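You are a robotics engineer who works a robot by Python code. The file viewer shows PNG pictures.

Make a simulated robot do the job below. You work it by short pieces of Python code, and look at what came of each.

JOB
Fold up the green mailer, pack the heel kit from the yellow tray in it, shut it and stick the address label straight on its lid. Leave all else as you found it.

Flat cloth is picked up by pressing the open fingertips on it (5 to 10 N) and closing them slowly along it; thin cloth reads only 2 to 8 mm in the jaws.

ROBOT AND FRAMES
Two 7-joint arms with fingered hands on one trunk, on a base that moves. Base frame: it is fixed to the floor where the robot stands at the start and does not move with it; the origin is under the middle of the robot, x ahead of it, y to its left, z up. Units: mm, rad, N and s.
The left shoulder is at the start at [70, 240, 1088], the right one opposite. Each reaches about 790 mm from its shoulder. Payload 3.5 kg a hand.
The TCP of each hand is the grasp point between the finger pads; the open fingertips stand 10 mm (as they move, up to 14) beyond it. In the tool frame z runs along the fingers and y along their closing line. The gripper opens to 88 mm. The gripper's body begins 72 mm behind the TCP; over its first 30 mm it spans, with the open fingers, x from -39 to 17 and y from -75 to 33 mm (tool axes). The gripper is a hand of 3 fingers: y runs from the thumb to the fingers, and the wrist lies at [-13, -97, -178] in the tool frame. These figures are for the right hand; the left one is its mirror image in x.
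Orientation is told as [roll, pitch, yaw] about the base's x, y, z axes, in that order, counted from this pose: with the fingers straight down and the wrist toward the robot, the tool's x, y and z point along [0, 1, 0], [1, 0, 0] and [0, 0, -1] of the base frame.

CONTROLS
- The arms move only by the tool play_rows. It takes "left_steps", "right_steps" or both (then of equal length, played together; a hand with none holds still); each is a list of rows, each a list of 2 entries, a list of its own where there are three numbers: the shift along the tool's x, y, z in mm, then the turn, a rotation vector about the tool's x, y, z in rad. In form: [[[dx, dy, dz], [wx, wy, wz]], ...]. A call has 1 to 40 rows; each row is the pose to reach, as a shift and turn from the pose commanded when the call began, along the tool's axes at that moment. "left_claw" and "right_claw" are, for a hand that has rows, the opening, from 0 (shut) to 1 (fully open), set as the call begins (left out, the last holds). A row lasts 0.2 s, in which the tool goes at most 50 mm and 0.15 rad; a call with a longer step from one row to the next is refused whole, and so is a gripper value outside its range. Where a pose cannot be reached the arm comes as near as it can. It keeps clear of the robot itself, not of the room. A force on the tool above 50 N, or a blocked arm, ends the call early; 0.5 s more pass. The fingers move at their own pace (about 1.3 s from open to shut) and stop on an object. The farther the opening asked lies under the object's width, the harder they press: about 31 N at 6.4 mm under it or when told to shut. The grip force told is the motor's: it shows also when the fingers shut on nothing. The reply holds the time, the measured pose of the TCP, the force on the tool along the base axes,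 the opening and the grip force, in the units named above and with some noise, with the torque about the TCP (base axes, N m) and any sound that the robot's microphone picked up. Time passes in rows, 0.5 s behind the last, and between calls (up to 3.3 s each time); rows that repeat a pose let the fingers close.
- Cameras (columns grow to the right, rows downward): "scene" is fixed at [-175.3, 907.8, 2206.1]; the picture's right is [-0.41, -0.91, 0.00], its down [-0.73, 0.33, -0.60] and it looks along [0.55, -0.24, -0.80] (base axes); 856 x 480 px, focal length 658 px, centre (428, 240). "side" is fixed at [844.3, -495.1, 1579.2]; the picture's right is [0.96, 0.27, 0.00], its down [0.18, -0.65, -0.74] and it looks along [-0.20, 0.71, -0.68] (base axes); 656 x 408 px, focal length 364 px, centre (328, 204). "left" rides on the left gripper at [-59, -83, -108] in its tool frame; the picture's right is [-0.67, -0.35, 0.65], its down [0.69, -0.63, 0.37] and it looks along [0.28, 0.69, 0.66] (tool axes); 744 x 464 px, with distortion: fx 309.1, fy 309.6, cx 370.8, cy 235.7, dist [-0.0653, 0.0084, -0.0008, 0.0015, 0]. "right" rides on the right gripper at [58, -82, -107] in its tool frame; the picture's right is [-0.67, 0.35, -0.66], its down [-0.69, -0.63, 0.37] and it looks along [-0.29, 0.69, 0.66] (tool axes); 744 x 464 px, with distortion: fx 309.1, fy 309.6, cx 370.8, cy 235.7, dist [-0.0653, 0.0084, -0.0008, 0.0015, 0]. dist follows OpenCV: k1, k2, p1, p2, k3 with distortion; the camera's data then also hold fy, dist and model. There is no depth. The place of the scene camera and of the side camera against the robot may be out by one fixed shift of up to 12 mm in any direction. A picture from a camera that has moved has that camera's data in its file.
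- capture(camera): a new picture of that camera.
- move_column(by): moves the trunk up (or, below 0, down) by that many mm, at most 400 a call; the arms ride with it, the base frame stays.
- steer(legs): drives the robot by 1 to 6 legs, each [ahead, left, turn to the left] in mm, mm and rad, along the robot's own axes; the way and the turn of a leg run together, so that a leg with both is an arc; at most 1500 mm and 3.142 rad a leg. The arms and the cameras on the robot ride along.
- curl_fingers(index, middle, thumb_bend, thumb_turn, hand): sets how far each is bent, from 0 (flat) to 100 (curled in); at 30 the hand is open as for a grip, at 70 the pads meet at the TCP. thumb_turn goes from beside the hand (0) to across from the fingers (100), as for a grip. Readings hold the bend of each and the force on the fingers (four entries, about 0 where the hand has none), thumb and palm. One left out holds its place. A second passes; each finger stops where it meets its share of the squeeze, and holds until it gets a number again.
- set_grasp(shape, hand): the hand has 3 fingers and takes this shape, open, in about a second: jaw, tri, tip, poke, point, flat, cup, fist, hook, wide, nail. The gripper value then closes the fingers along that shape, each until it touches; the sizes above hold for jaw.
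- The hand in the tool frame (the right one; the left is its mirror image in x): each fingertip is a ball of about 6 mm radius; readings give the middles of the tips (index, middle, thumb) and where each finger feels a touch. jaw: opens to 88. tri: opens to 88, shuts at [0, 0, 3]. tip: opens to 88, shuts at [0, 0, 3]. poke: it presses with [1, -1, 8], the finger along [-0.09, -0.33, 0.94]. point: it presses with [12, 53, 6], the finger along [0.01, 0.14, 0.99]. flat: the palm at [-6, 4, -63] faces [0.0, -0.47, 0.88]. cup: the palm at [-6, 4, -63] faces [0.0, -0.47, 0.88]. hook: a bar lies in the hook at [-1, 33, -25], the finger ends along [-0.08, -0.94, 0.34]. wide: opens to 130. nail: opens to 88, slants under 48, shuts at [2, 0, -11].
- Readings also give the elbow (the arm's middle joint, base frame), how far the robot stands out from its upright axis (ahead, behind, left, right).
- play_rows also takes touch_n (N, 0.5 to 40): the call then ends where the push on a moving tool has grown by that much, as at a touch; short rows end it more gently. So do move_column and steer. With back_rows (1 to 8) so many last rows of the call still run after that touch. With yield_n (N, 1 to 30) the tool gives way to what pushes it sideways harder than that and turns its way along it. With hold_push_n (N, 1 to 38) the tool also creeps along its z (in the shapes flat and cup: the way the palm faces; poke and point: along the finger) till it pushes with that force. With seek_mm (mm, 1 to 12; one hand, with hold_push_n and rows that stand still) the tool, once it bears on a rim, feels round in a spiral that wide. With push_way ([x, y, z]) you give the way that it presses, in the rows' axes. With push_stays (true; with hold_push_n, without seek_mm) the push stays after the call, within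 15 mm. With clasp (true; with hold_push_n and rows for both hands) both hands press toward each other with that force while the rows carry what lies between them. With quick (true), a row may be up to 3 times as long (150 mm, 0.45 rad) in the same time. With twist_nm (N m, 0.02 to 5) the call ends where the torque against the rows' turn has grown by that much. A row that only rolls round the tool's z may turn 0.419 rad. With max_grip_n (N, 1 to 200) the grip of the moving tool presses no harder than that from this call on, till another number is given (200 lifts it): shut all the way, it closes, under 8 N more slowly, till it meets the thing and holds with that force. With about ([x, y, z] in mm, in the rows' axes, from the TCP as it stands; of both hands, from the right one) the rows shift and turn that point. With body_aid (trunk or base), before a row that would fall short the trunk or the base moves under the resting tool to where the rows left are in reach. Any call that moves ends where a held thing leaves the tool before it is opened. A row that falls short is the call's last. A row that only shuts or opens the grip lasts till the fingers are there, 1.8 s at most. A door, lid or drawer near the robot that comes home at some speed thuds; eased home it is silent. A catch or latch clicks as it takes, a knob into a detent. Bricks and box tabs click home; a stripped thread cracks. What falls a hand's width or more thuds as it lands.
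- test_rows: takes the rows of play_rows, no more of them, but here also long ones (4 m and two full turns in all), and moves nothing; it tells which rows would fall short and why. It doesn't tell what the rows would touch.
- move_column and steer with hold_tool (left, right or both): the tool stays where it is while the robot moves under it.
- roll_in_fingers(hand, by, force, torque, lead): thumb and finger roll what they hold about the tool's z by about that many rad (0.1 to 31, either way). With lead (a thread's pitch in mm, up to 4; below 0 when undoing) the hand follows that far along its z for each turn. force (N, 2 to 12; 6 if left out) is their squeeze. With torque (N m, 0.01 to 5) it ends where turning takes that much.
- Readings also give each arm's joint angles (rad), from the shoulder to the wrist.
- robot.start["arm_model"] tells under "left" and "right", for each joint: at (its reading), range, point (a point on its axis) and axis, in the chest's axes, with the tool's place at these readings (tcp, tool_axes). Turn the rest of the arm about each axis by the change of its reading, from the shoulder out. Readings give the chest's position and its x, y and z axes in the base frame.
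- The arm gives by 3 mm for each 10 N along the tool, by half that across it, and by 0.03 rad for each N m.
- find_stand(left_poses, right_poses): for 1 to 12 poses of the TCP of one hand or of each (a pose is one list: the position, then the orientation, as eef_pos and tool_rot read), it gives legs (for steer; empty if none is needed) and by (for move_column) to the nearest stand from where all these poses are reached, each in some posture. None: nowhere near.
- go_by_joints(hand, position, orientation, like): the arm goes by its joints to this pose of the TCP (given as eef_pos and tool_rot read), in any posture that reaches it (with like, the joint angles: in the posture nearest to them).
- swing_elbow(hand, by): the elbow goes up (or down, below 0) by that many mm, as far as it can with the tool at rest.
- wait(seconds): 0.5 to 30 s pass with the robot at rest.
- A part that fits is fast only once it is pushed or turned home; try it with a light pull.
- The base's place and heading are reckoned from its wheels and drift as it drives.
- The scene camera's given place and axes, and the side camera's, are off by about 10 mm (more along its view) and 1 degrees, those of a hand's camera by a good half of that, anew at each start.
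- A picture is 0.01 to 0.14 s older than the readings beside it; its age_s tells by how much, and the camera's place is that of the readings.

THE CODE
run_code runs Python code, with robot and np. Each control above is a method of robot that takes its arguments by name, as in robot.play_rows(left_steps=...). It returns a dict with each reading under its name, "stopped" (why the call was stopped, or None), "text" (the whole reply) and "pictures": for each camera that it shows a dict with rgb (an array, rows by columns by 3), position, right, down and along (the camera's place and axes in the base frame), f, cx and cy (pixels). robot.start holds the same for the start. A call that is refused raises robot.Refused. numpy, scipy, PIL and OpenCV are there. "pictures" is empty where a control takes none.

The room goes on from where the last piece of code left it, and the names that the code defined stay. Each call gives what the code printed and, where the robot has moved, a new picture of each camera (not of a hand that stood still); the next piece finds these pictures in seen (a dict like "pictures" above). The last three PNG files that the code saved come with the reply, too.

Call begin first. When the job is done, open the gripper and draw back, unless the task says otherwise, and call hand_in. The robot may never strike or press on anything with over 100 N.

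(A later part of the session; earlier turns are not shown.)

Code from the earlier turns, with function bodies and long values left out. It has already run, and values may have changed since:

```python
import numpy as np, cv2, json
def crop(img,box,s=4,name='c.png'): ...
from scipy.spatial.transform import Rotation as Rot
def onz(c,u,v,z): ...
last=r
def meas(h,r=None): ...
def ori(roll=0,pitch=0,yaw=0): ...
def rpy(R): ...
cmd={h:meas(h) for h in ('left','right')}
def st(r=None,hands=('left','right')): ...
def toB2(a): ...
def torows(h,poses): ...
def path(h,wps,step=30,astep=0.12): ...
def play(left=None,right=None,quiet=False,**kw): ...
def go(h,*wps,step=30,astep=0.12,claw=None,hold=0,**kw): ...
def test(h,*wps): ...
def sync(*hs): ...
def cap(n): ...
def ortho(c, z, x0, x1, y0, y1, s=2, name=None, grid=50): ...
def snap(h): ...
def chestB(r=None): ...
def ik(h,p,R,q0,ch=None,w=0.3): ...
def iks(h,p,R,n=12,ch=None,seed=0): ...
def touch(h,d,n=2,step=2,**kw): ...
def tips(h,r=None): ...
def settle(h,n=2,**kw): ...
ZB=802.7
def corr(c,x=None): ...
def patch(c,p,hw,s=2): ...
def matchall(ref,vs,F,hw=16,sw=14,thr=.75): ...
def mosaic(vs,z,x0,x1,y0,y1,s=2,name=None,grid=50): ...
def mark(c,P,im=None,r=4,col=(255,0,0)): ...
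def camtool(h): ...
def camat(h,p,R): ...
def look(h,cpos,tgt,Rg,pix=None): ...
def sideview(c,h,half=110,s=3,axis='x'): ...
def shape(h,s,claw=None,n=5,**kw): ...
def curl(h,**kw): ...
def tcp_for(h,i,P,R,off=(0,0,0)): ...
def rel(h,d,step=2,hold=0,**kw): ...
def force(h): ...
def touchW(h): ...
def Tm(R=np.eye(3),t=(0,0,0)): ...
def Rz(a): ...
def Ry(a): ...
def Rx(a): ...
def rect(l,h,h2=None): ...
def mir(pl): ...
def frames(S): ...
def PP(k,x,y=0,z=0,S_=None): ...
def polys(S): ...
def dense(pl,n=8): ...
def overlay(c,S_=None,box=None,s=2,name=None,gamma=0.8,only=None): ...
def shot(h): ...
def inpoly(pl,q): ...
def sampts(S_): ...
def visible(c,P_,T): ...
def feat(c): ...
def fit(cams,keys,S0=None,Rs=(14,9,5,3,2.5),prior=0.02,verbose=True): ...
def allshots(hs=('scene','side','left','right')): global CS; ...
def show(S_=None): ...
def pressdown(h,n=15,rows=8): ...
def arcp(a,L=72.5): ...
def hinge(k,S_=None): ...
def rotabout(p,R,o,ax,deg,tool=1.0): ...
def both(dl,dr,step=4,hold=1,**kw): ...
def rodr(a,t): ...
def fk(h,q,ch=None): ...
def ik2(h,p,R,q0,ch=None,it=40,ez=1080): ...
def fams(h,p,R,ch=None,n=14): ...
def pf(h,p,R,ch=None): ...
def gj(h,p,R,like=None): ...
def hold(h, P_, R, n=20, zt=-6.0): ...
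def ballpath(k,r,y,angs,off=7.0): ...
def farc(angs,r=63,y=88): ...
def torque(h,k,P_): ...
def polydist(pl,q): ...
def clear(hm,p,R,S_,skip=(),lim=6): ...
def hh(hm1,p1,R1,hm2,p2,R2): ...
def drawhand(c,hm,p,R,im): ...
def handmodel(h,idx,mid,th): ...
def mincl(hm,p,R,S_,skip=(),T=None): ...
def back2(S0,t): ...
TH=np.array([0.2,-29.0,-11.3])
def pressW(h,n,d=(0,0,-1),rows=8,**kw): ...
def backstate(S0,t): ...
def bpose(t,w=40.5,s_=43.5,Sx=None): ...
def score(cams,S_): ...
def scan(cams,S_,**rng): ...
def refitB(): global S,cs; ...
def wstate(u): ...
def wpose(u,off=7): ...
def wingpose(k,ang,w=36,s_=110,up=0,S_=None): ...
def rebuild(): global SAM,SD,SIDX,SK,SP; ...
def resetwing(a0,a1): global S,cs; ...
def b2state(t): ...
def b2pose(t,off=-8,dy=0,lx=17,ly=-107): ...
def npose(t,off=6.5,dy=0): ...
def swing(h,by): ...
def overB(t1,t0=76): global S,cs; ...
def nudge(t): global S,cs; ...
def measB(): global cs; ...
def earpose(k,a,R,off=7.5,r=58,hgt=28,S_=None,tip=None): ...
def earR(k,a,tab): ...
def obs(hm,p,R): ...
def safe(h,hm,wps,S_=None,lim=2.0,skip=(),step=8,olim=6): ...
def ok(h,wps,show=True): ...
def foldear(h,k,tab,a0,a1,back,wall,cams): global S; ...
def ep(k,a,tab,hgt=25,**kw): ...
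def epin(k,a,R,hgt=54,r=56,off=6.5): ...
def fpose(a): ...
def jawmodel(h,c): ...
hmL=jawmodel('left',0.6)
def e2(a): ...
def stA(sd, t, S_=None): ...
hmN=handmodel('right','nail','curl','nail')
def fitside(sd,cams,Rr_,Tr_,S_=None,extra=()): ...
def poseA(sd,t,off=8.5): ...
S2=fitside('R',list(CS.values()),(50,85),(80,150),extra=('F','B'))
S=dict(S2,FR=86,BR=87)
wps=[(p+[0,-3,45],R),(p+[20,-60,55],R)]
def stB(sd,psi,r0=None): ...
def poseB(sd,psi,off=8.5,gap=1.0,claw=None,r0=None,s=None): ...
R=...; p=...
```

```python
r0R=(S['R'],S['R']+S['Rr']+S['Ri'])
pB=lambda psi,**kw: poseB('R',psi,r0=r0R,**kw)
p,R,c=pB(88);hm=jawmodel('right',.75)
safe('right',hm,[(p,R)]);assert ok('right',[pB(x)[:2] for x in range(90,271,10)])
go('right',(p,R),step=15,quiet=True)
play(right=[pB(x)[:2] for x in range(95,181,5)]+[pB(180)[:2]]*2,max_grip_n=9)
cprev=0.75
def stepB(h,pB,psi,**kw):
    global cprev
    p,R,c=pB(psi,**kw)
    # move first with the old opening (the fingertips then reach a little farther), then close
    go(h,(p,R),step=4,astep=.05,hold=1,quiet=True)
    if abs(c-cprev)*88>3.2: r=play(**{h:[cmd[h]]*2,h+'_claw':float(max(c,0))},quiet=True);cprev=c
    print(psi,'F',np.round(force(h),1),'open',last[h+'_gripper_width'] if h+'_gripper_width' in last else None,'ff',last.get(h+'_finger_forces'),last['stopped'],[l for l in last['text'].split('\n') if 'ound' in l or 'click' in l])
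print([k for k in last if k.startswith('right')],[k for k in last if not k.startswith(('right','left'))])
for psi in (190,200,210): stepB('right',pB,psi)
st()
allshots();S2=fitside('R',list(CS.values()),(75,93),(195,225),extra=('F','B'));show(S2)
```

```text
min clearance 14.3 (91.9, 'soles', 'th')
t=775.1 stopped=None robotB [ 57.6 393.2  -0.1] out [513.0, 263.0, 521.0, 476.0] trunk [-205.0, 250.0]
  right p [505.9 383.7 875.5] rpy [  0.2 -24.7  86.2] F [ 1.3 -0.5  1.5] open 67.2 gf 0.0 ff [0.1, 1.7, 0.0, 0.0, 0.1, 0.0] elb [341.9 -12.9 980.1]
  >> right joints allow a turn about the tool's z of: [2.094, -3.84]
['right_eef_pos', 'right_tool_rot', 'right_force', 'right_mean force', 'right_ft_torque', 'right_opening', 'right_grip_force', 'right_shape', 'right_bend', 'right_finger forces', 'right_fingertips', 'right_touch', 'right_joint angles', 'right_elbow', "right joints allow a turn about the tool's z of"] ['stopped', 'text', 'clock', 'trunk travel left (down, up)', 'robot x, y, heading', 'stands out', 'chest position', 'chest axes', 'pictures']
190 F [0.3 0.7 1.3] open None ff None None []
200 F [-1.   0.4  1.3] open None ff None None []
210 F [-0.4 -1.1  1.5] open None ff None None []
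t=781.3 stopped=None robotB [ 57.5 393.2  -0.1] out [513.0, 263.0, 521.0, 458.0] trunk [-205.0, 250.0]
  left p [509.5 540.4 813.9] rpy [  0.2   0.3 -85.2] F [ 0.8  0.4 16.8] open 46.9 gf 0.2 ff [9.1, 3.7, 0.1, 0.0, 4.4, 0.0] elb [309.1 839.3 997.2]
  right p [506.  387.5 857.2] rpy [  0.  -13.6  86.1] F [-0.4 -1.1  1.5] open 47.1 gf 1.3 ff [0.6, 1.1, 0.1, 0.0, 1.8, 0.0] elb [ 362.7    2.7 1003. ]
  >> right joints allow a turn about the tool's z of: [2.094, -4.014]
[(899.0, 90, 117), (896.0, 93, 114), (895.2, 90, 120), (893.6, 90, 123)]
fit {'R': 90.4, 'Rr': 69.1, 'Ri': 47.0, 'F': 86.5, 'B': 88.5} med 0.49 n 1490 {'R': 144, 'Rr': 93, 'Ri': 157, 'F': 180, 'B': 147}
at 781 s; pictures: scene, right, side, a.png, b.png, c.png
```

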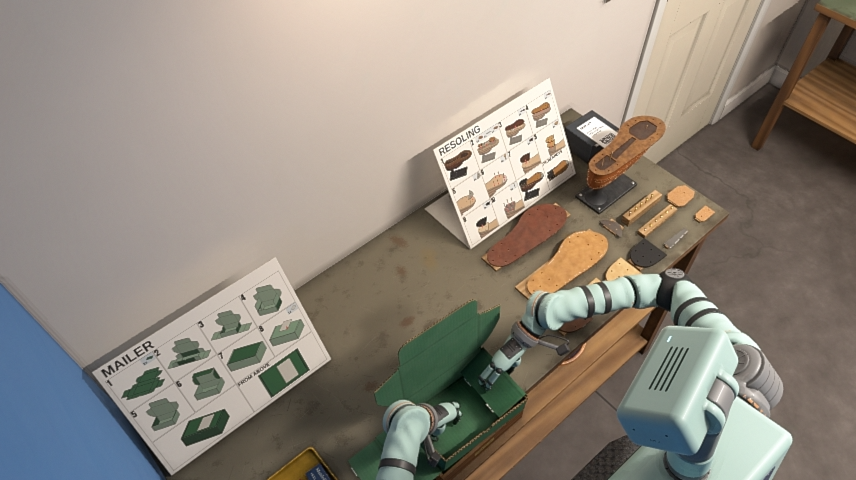

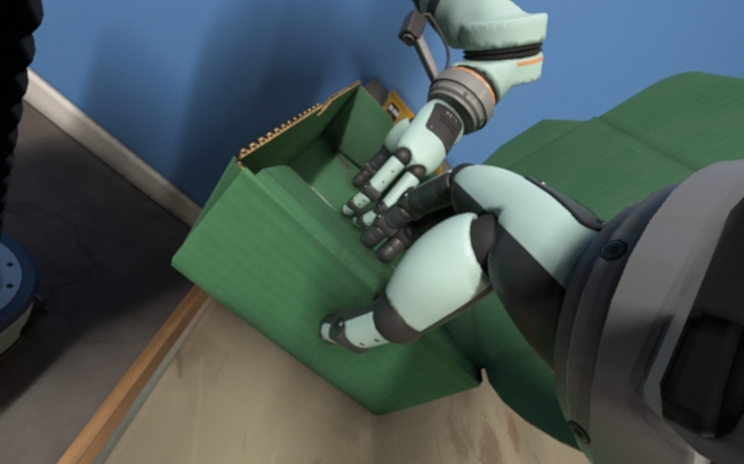

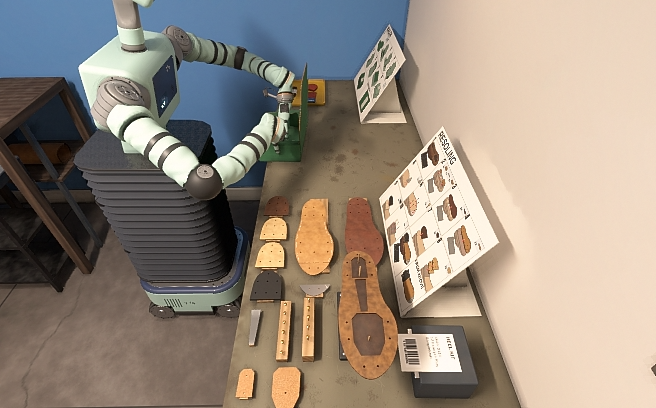

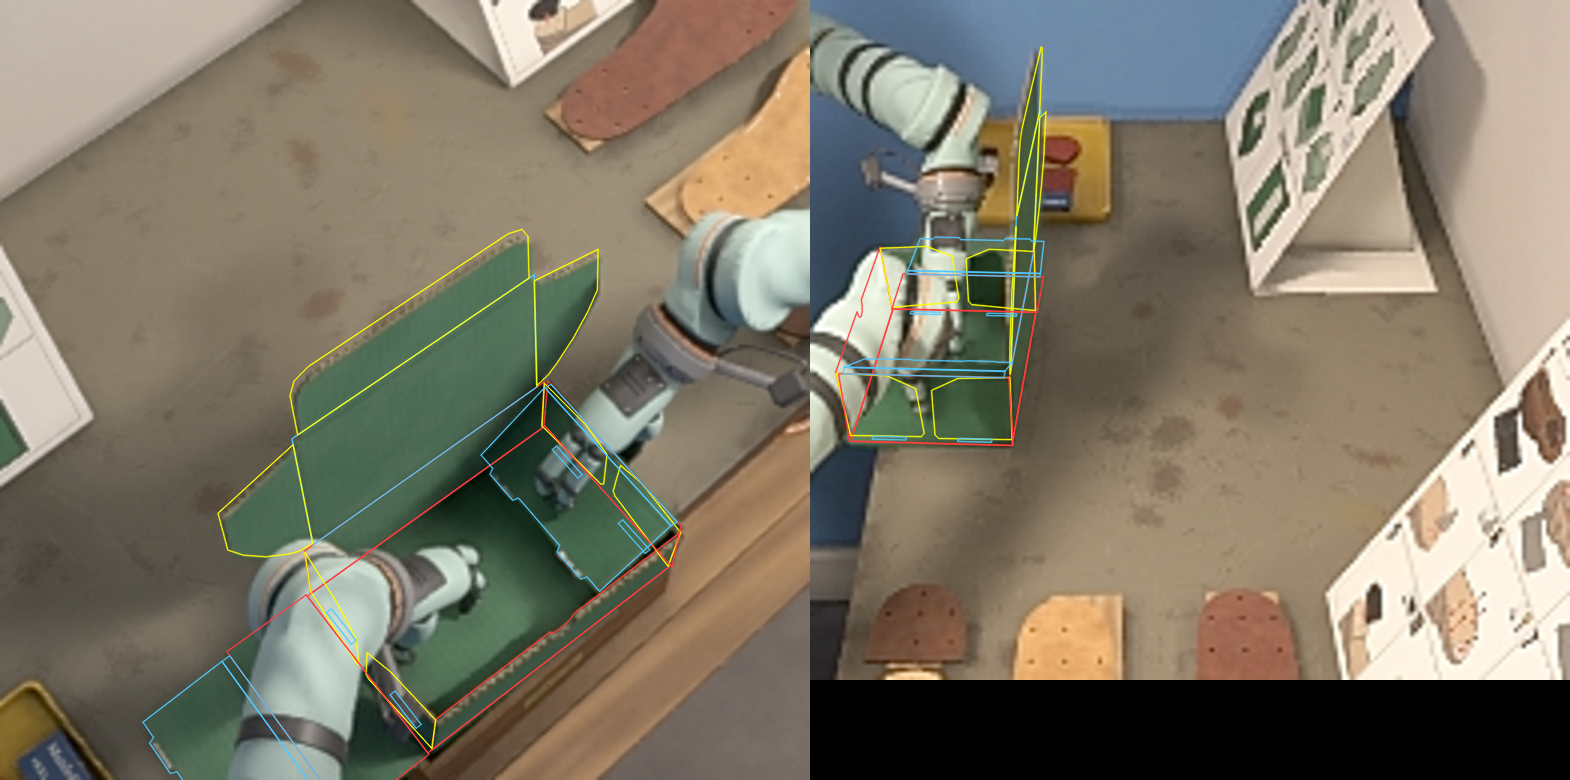

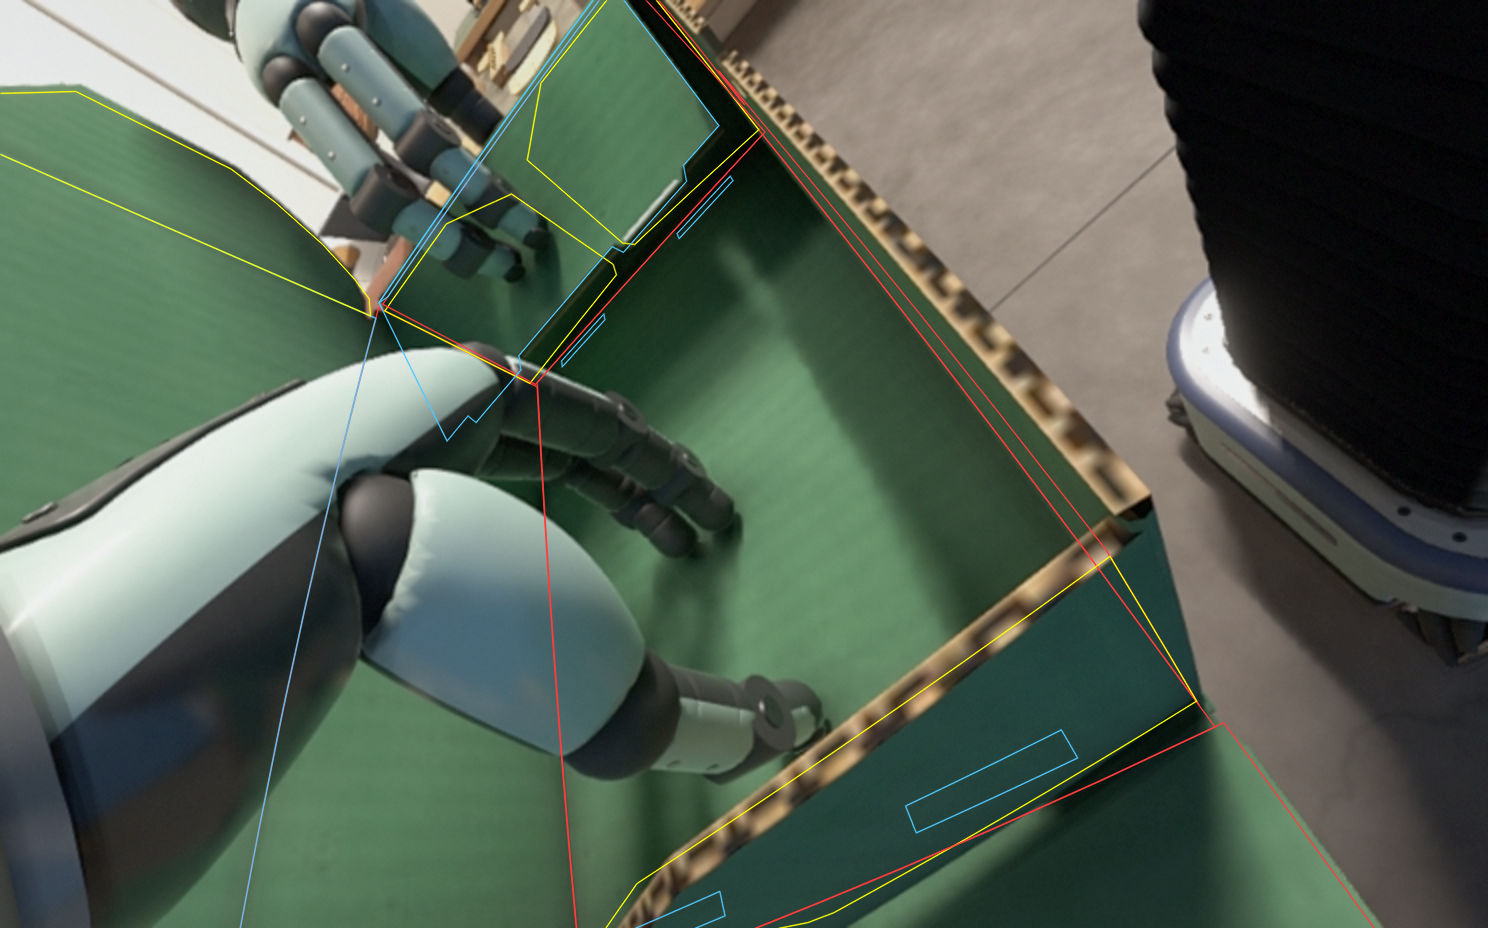

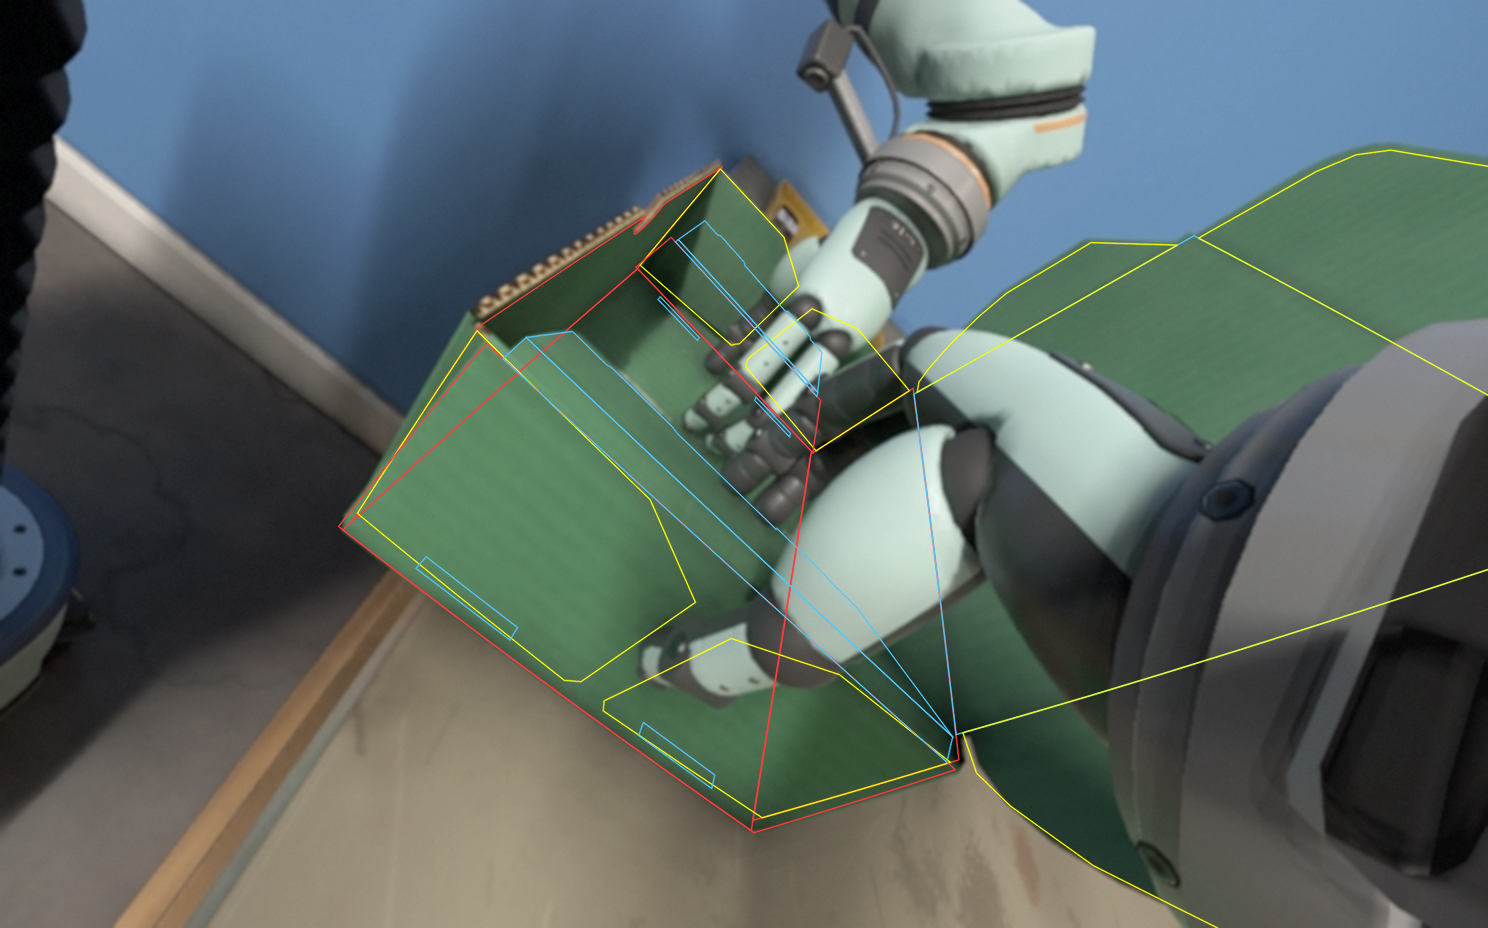

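```python
def stepB(h,pB,psi,**kw):
    global cprev
    p,R,c=pB(psi,**kw)
    r1=go(h,(p,R),step=4,astep=.05,hold=1,quiet=True);snd=[l for l in r1['text'].split('\n') if 'ound' in l or 'click' in l]
    if abs(c-cprev)*88>3.2: r=play(**{h:[cmd[h]]*2,h+'_claw':float(max(c,0))},quiet=True);cprev=c
    print(psi,round(c*88,1),'F',np.round(force(h),1),'open',last[h+'_opening'],'ff',last.get(h+'_finger forces'),last['stopped'],snd,[l for l in last['text'].split('\n') if 'ound' in l or 'click' in l])
for psi in (220,230,240,250):
    stepB('right',pB,psi)
    if np.linalg.norm(force('right'))>8: break
print(last['right_fingertips'])
allshots();S2=fitside('R',list(CS.values()),(78,93),(230,262),extra=('F','B'));show(S2)
```

```text
220 46.8 F [-0.4 -0.2  0.6] open 46.4 ff [0.5, 0.9, 0.1, 0.0, 0.1, 0.0] None [] []
230 41.2 F [-0.3  1.3  1.7] open 42.3 ff [1.1, 1.3, 0.1, 0.0, 0.0, 0.1] None [] []
240 35.0 F [-0.2  1.2  0.1] open 36.4 ff [1.0, 1.3, 0.0, 0.0, 0.0, 0.1] None [] []
250 28.1 F [ 0.3 -0.1  0.9] open 25.2 ff [1.1, 0.9, 0.0, 0.0, 1.4, 0.1] None [] []
[[4.3, 18.7, 3.7], [-9.8, 18.7, 2.6], [0.0, -18.1, 2.5]]
[(865.1, 90, 164), (861.0, 90, 167), (853.9, 90, 170), (846.5, 90, 158)]
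fit {'R': 89.3, 'Rr': 79.0, 'Ri': 80.4, 'F': 88.4, 'B': 88.4} med 0.5 n 1413 {'R': 126, 'Rr': 93, 'Ri': 110, 'F': 186, 'B': 149}
at 790 s; pictures: scene, right, side, a.png, b.png, c.png
```

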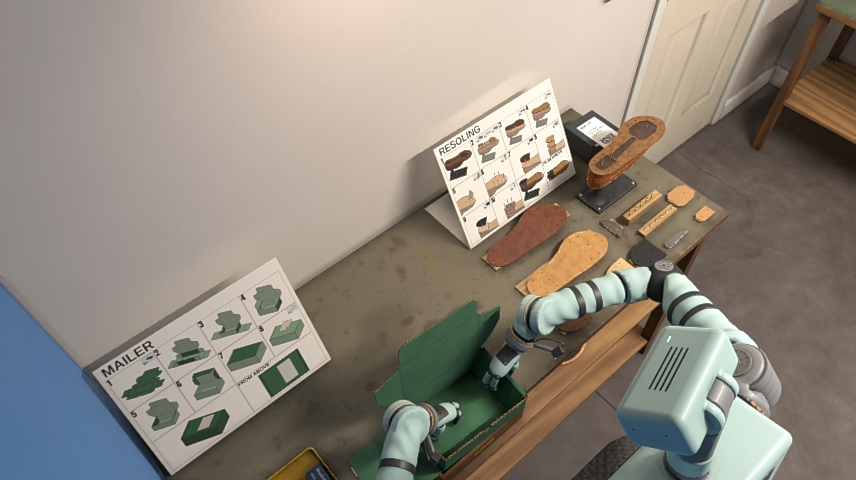

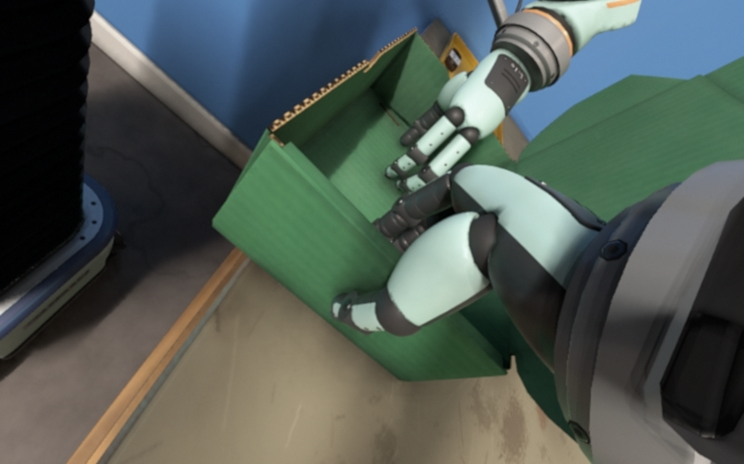

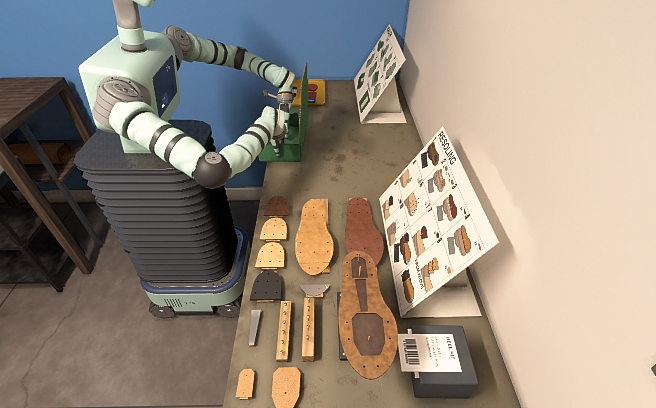

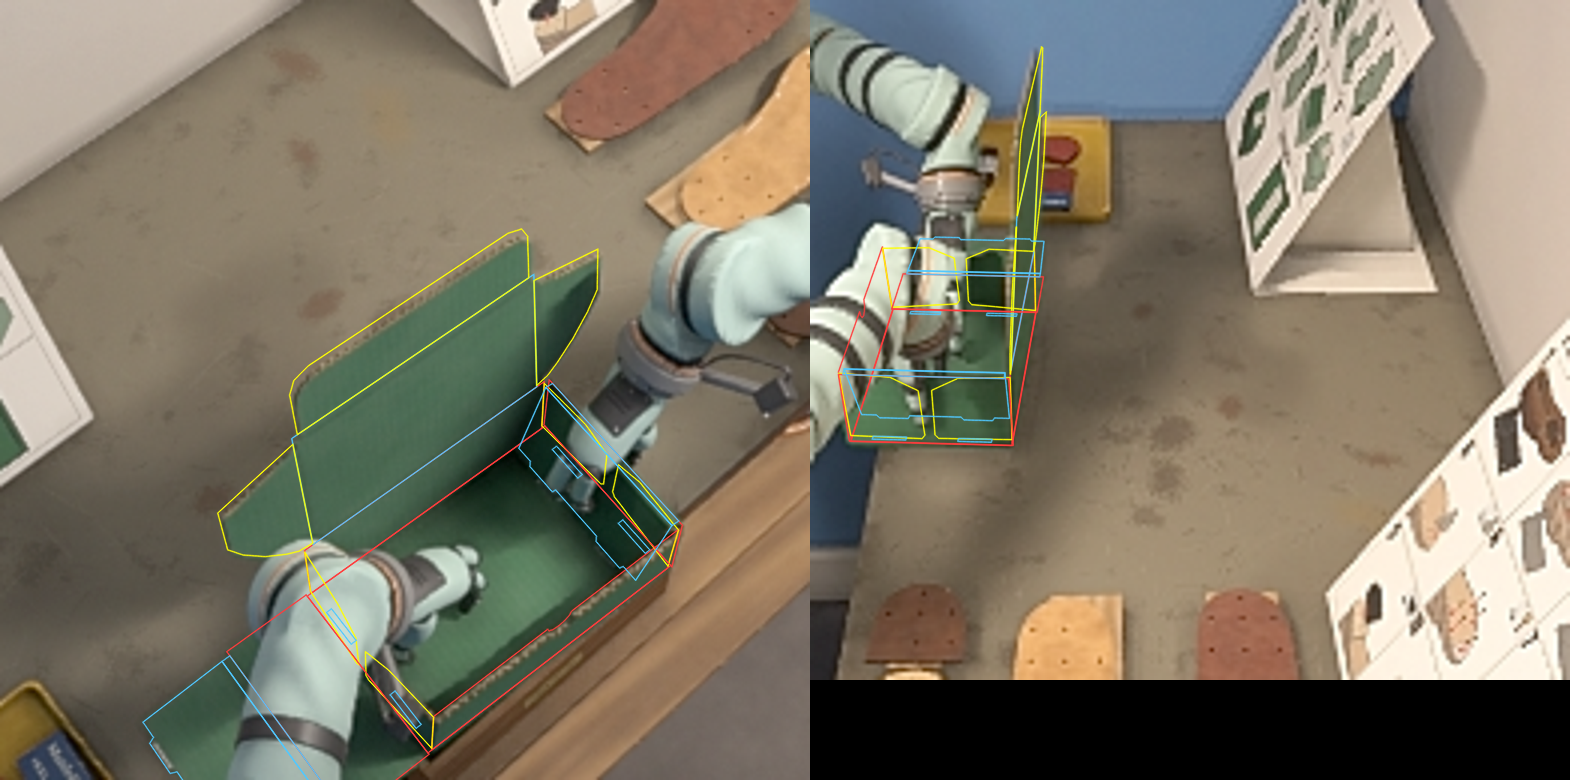

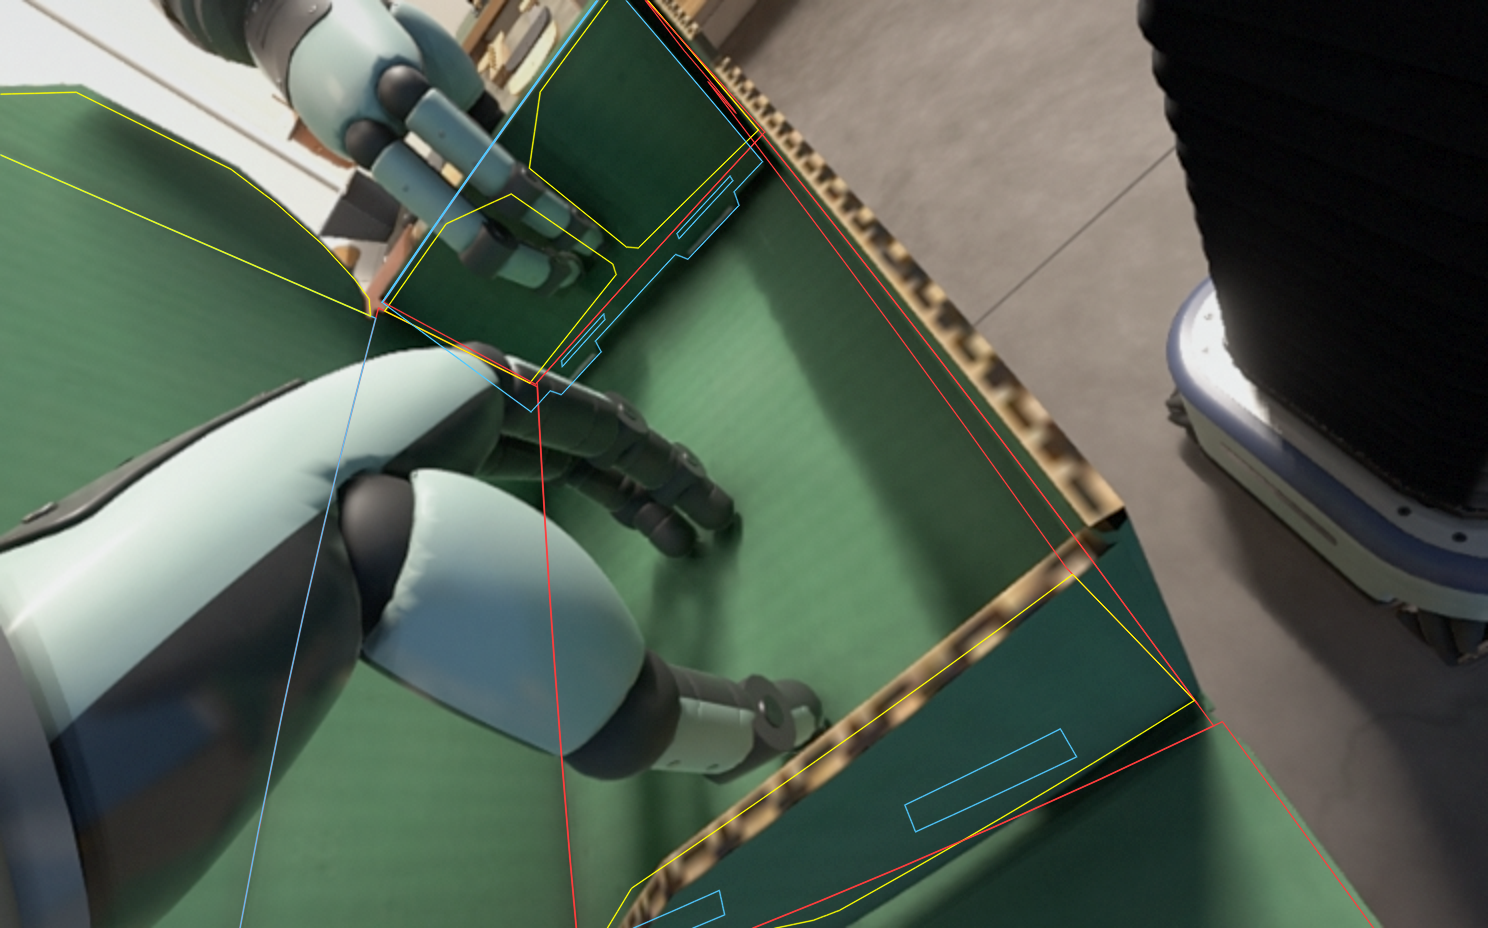

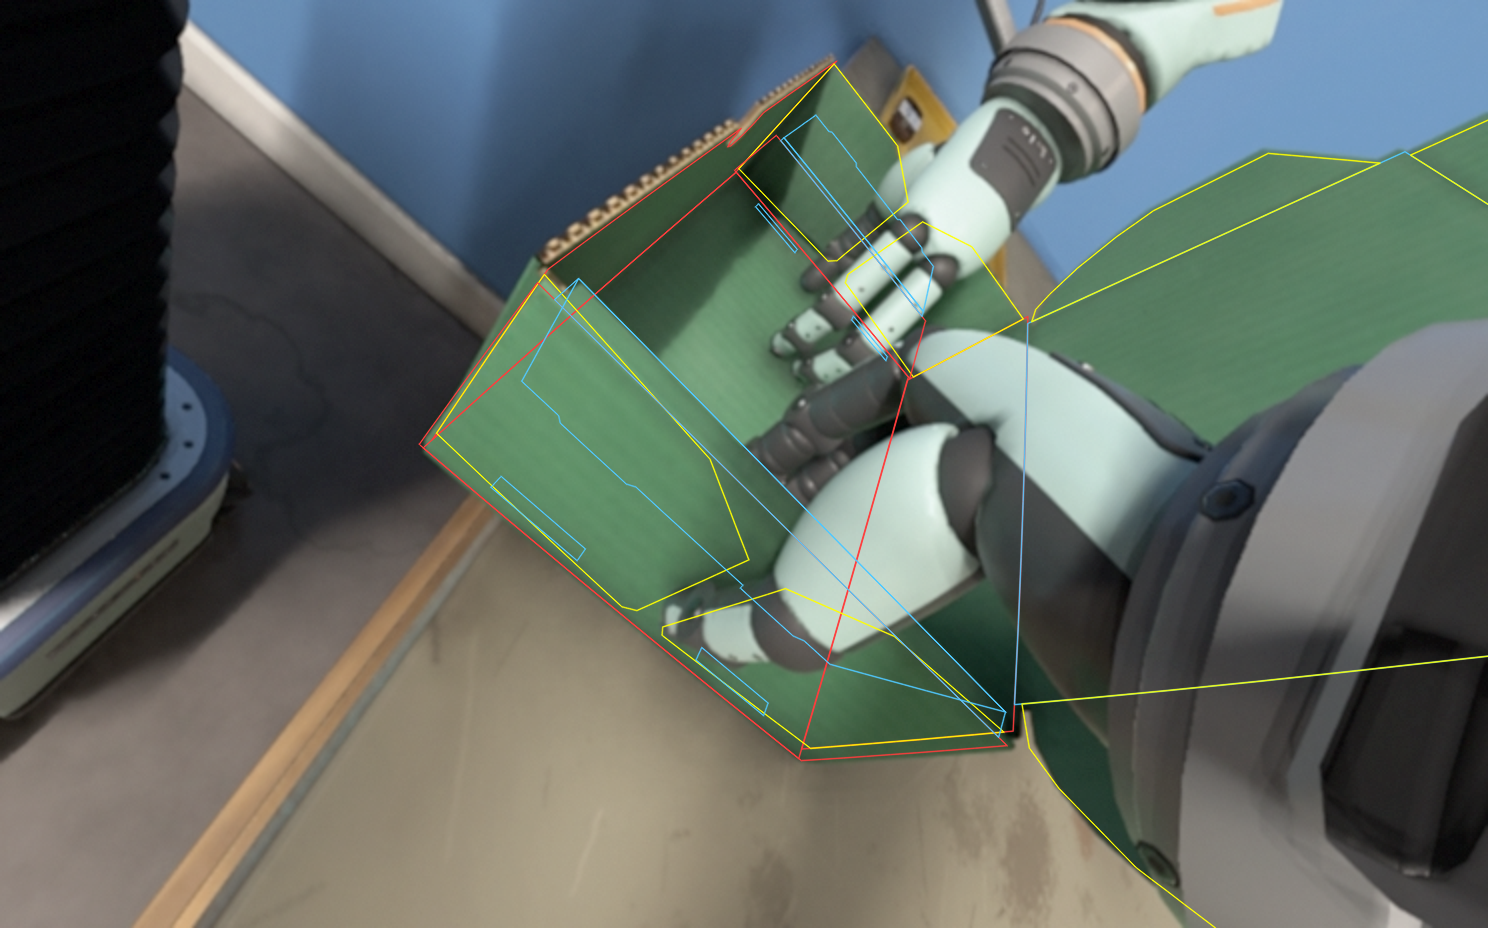

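```python
settle('right',1,max_grip_n=18)
for psi in (257,264,270):
    stepB('right',pB,psi)
    if np.linalg.norm(force('right'))>9: break
print(last['text'])
allshots();S2=fitside('R',list(CS.values()),(81,93),(250,274),extra=('F','B'));overlay(CS['left'],S2,(150,0,450,250),4,'b.png')
```

```text
257 22.9 F [ 0.1 -2.6  1. ] open 20.9 ff [2.8, 0.9, 0.0, 0.1, 6.0, 0.1] None [] []
264 17.6 F [-0.3  1.6  0.9] open 18.6 ff [9.0, 4.8, 0.0, 0.0, 12.4, 0.0] None [] []
270 12.9 F [-0.7  7.8  3.7] open 20.2 ff [13.3, 8.1, 0.1, 0.0, 12.5, 0.0] None [] []
clock: 796.9
left_eef_pos: [338.0, 660.8, 812.8]
left_tool_rot: [0.003, 0.004, -1.203]
left_force: [0.2, -0.4, 17.9]
left_mean force: [0.67, -0.26, 17.56]
left_still pressing with: 18
left_ft_torque: [-0.17, -0.03, 0.03]
left_opening: 47.1
left_grip_force: 0.9
left_shape: jaw
left_bend: [49.0, 47.0, 52.0, 100.0]
left_finger forces: [7.9, 4.3, 0.0, 0.1, 5.6, 0.0]
left_fingertips: [[-4.7, 29.2, 3.5], [8.8, 31.0, 3.0], [0.1, -28.8, 3.3]]
left_touch: [[-8.3, 31.4, 9.9], [7.1, 30.6, 9.7], [-3.9, -33.1, 10.2]]
left_joint angles: [0.829, 0.969, -0.787, 1.831, 1.885, -1.272, -0.353]
left_elbow: [63.1, 891.9, 997.1]
right_eef_pos: [379.6, 498.5, 834.9]
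right_tool_rot: [0.001, -0.007, 1.794]
right_force: [-2.8, 7.3, 3.7]
right_mean force: [-3.13, 7.87, 3.5]
right_ft_torque: [0.15, 0.01, 0.03]
right_opening: 20.2
right_grip_force: 17.8
right_shape: jaw
right_bend: [60.0, 59.0, 62.0, 100.0]
right_finger forces: [13.3, 8.1, 0.1, 0.0, 12.5, 0.0]
right_fingertips: [[4.3, 17.0, 3.2], [-9.3, 18.5, 3.2], [0.4, -12.0, 1.7]]
right_touch: [[4.0, 14.1, 4.2], [-9.2, 14.4, 5.1], [-0.2, -8.4, 2.4]]
right_joint angles: [1.155, 0.778, -1.1, 1.81, 1.738, -1.107, -0.075]
right_elbow: [363.6, 121.0, 1025.3]
right joints allow a turn about the tool's z of: [1.92, -4.189]
trunk travel left (down, up): [-205.0, 250.0]
robot x, y, heading: [-54.6, 393.6, 0.282]
stands out: [513.0, 263.0, 522.0, 440.0]
chest position: [-36.1, 398.4, 1126.8]
chest axes: [[0.9465, 0.2769, -0.1659], [-0.281, 0.9597, -0.0013], [0.1589, 0.0479, 0.9861]]
[(870.6, 90, 184), (858.6, 90, 169), (858.6, 90, 166), (856.3, 90, 163)]
fit {'R': 89.5, 'Rr': 84.6, 'Ri': 102.3, 'F': 87.4, 'B': 88.7} med 0.5 n 1465 {'R': 141, 'Rr': 107, 'Ri': 113, 'F': 187, 'B': 159}
at 797 s; pictures: scene, right, side, b.png
```

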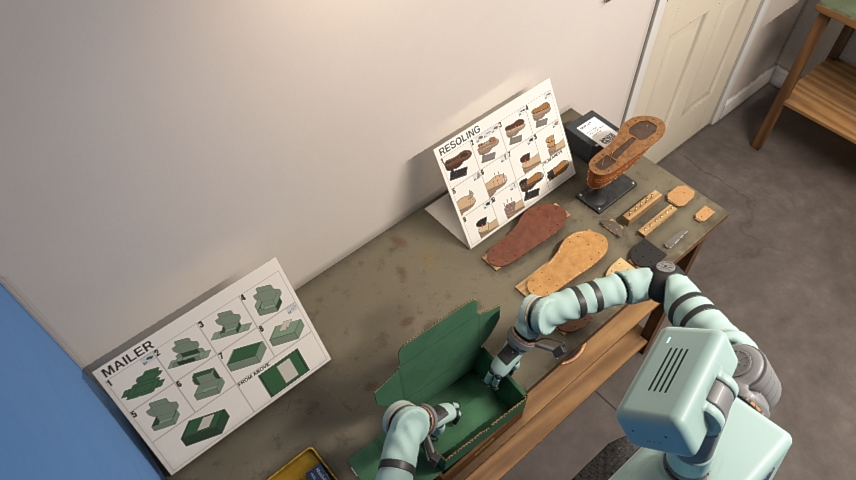

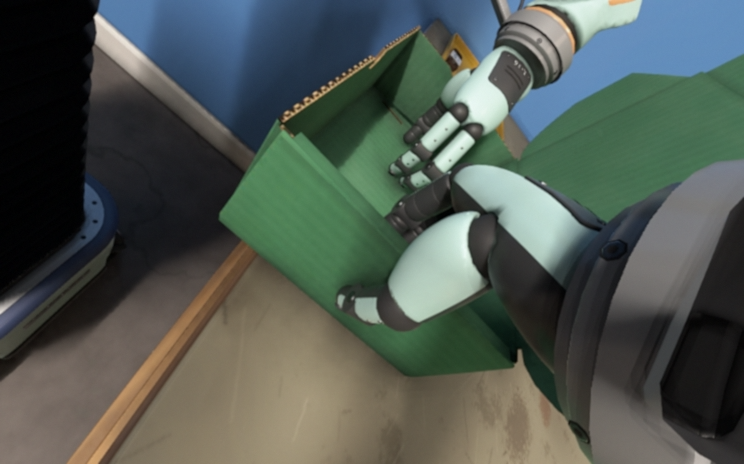

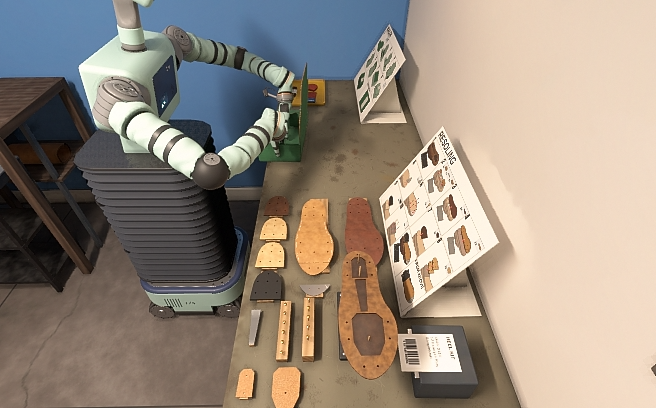

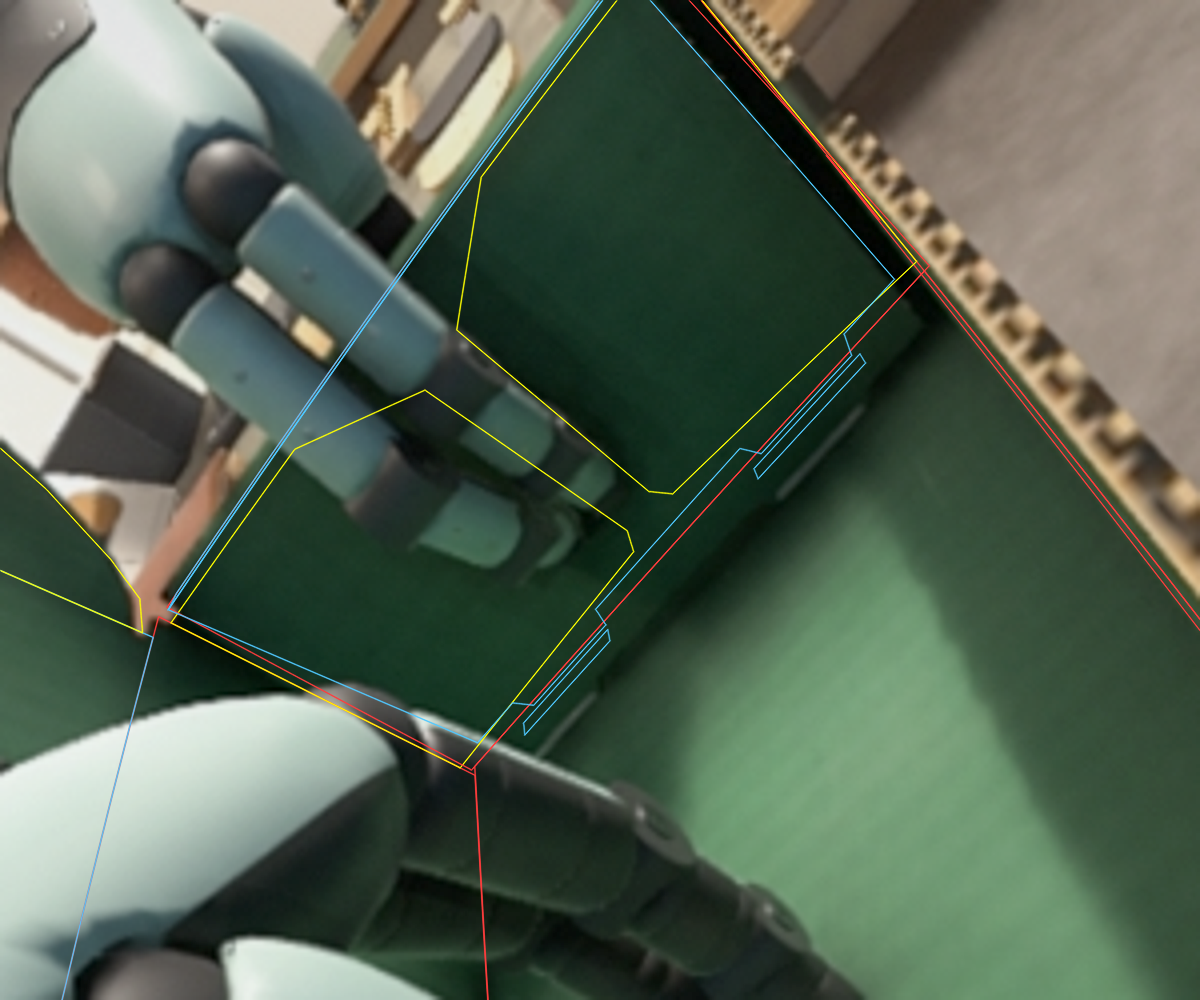

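```python
im=np.asarray(CS['left']['rgb']).astype(float)
im2=(255*np.clip(im/110.,0,1)**0.7).astype(np.uint8)
crop(im2,(250,50,410,210),7,'a.png')
crop(CS['right']['rgb'],(200,90,400,290),5,'b.png')
c=CS['left']
for uv in ((150+778/4,498/4),(150+862/4,408/4),(150+597/4,693/4)):
    P=onz(c,*uv,ZB+2);T=frames(S)['base'];print(np.round(T[:3,:3].T@(P-T[:3,3]),1))
```

```text
[-27.9 -89.8   2.5]
[-50.8 -90.    2.5]
[ 27.5 -89.6   2.5]
at 797 s; pictures: a.png, b.png
```

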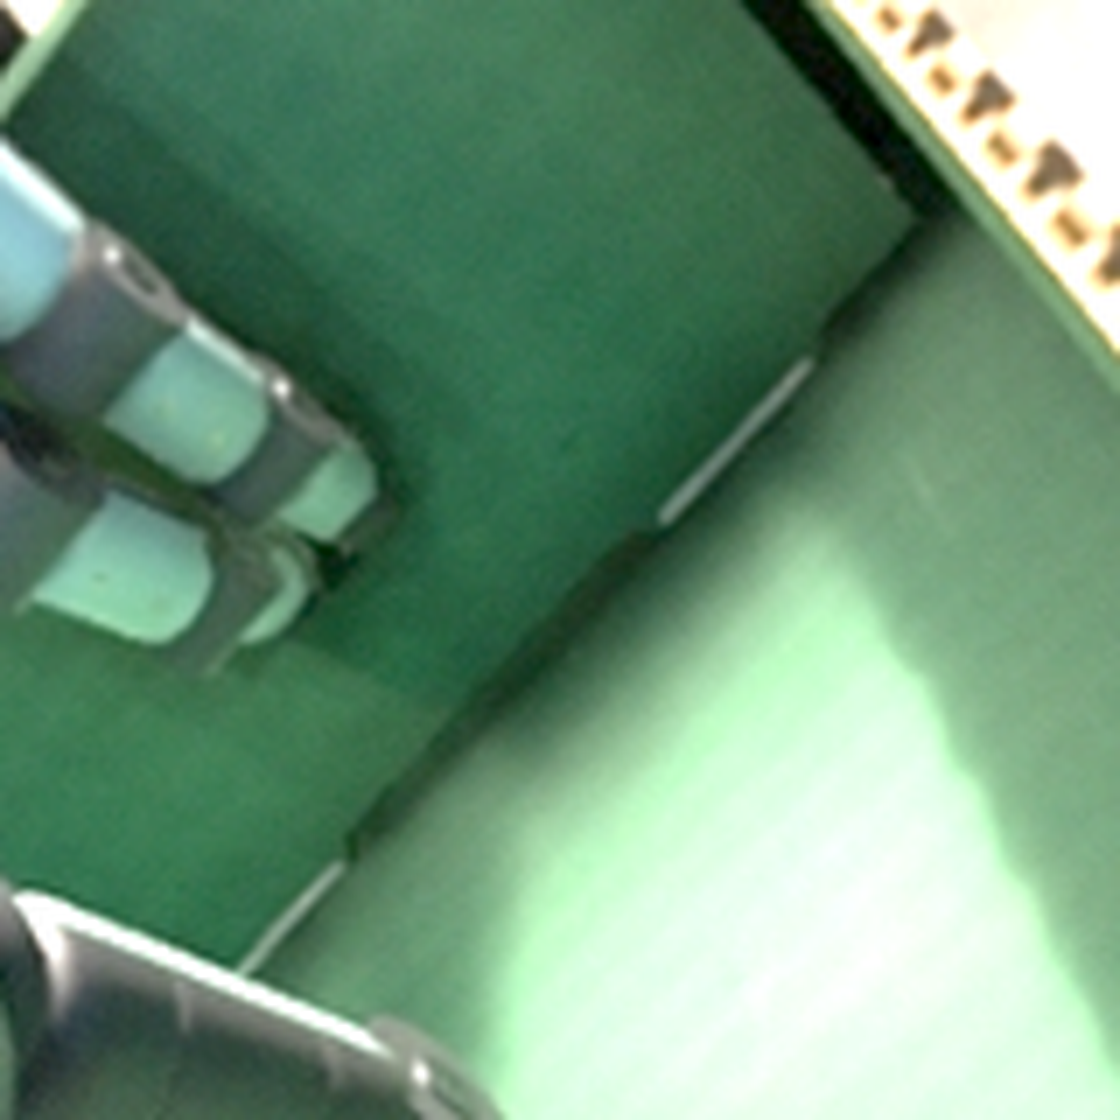

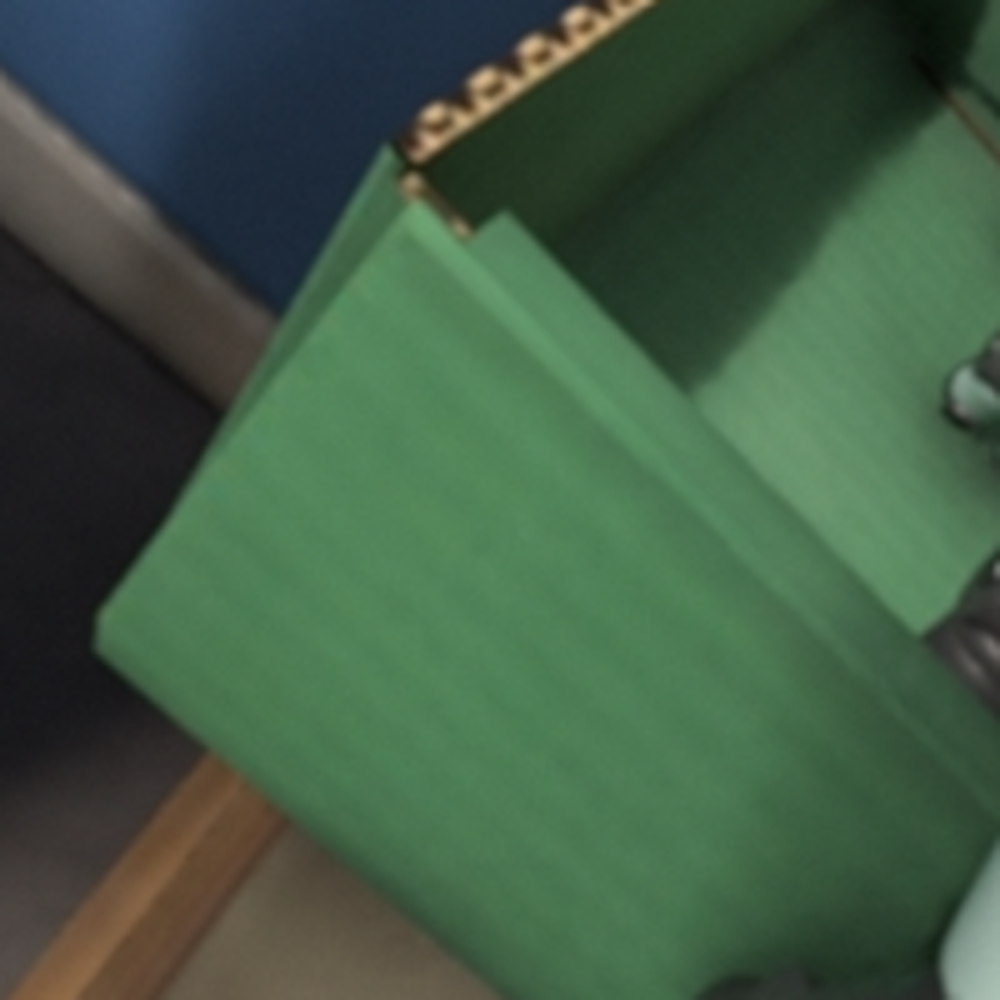

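```python
def rep(h,r=None):
    r=r or last
    print('  F',np.round(force(h),1),'open',r[h+'_opening'],'gf',r[h+'_grip_force'],'ff',r[h+'_finger forces'],'tips',np.round(np.array(r[h+'_fingertips'])[:,1],1),r['stopped'],{k:v for k,v in r.items() if 'sound' in k or 'heard' in k or 'micro' in k})
sync('right');p,R=cmd['right']
p=p+[0,0.5,0];piv=p+R@np.array([0,-8,2.4]);ax=frames(S)['base'][:3,0]
def tilt(d): 
    Q=Rot.from_rotvec(ax*np.radians(d)).as_matrix();return piv+Q@(p-piv),Q@R
print(rpy(tilt(10)[1]),tilt(10)[0]-p)
for d0,d1 in ((0,5),(5,10)):
    r=play(right=[tilt(d) for d in np.linspace(d0,d1,4)[1:]]+[tilt(d1)]*2,right_claw=0.0,max_grip_n=22,quiet=True);rep('right')
    print([l for l in r['text'].split('\n') if not l.startswith(('left','right','chest','robot','trunk','stands'))])
allshots();im=np.asarray(CS['left']['rgb']).astype(float);crop((255*np.clip(im/110.,0,1)**0.7).astype(np.uint8),(250,50,410,210),6,'a.png')
```

```text
[  0.1 -10.4  86.6] [-0.  -0.5  1.3]
  F [1.  5.2 2.2] open 18.5 gf 22.5 ff [13.6, 7.8, 0.0, 0.0, 16.0, 0.1] tips [15.8 15.9 -9.8] None {}
['clock: 798.1']
  F [-1.3  3.4  0. ] open 17.7 gf 21.9 ff [11.8, 6.2, 0.1, 0.1, 15.2, 0.1] tips [13.7 13.8 -9.3] None {}
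['clock: 799.7']
at 802 s; pictures: scene, right, side, a.png
```

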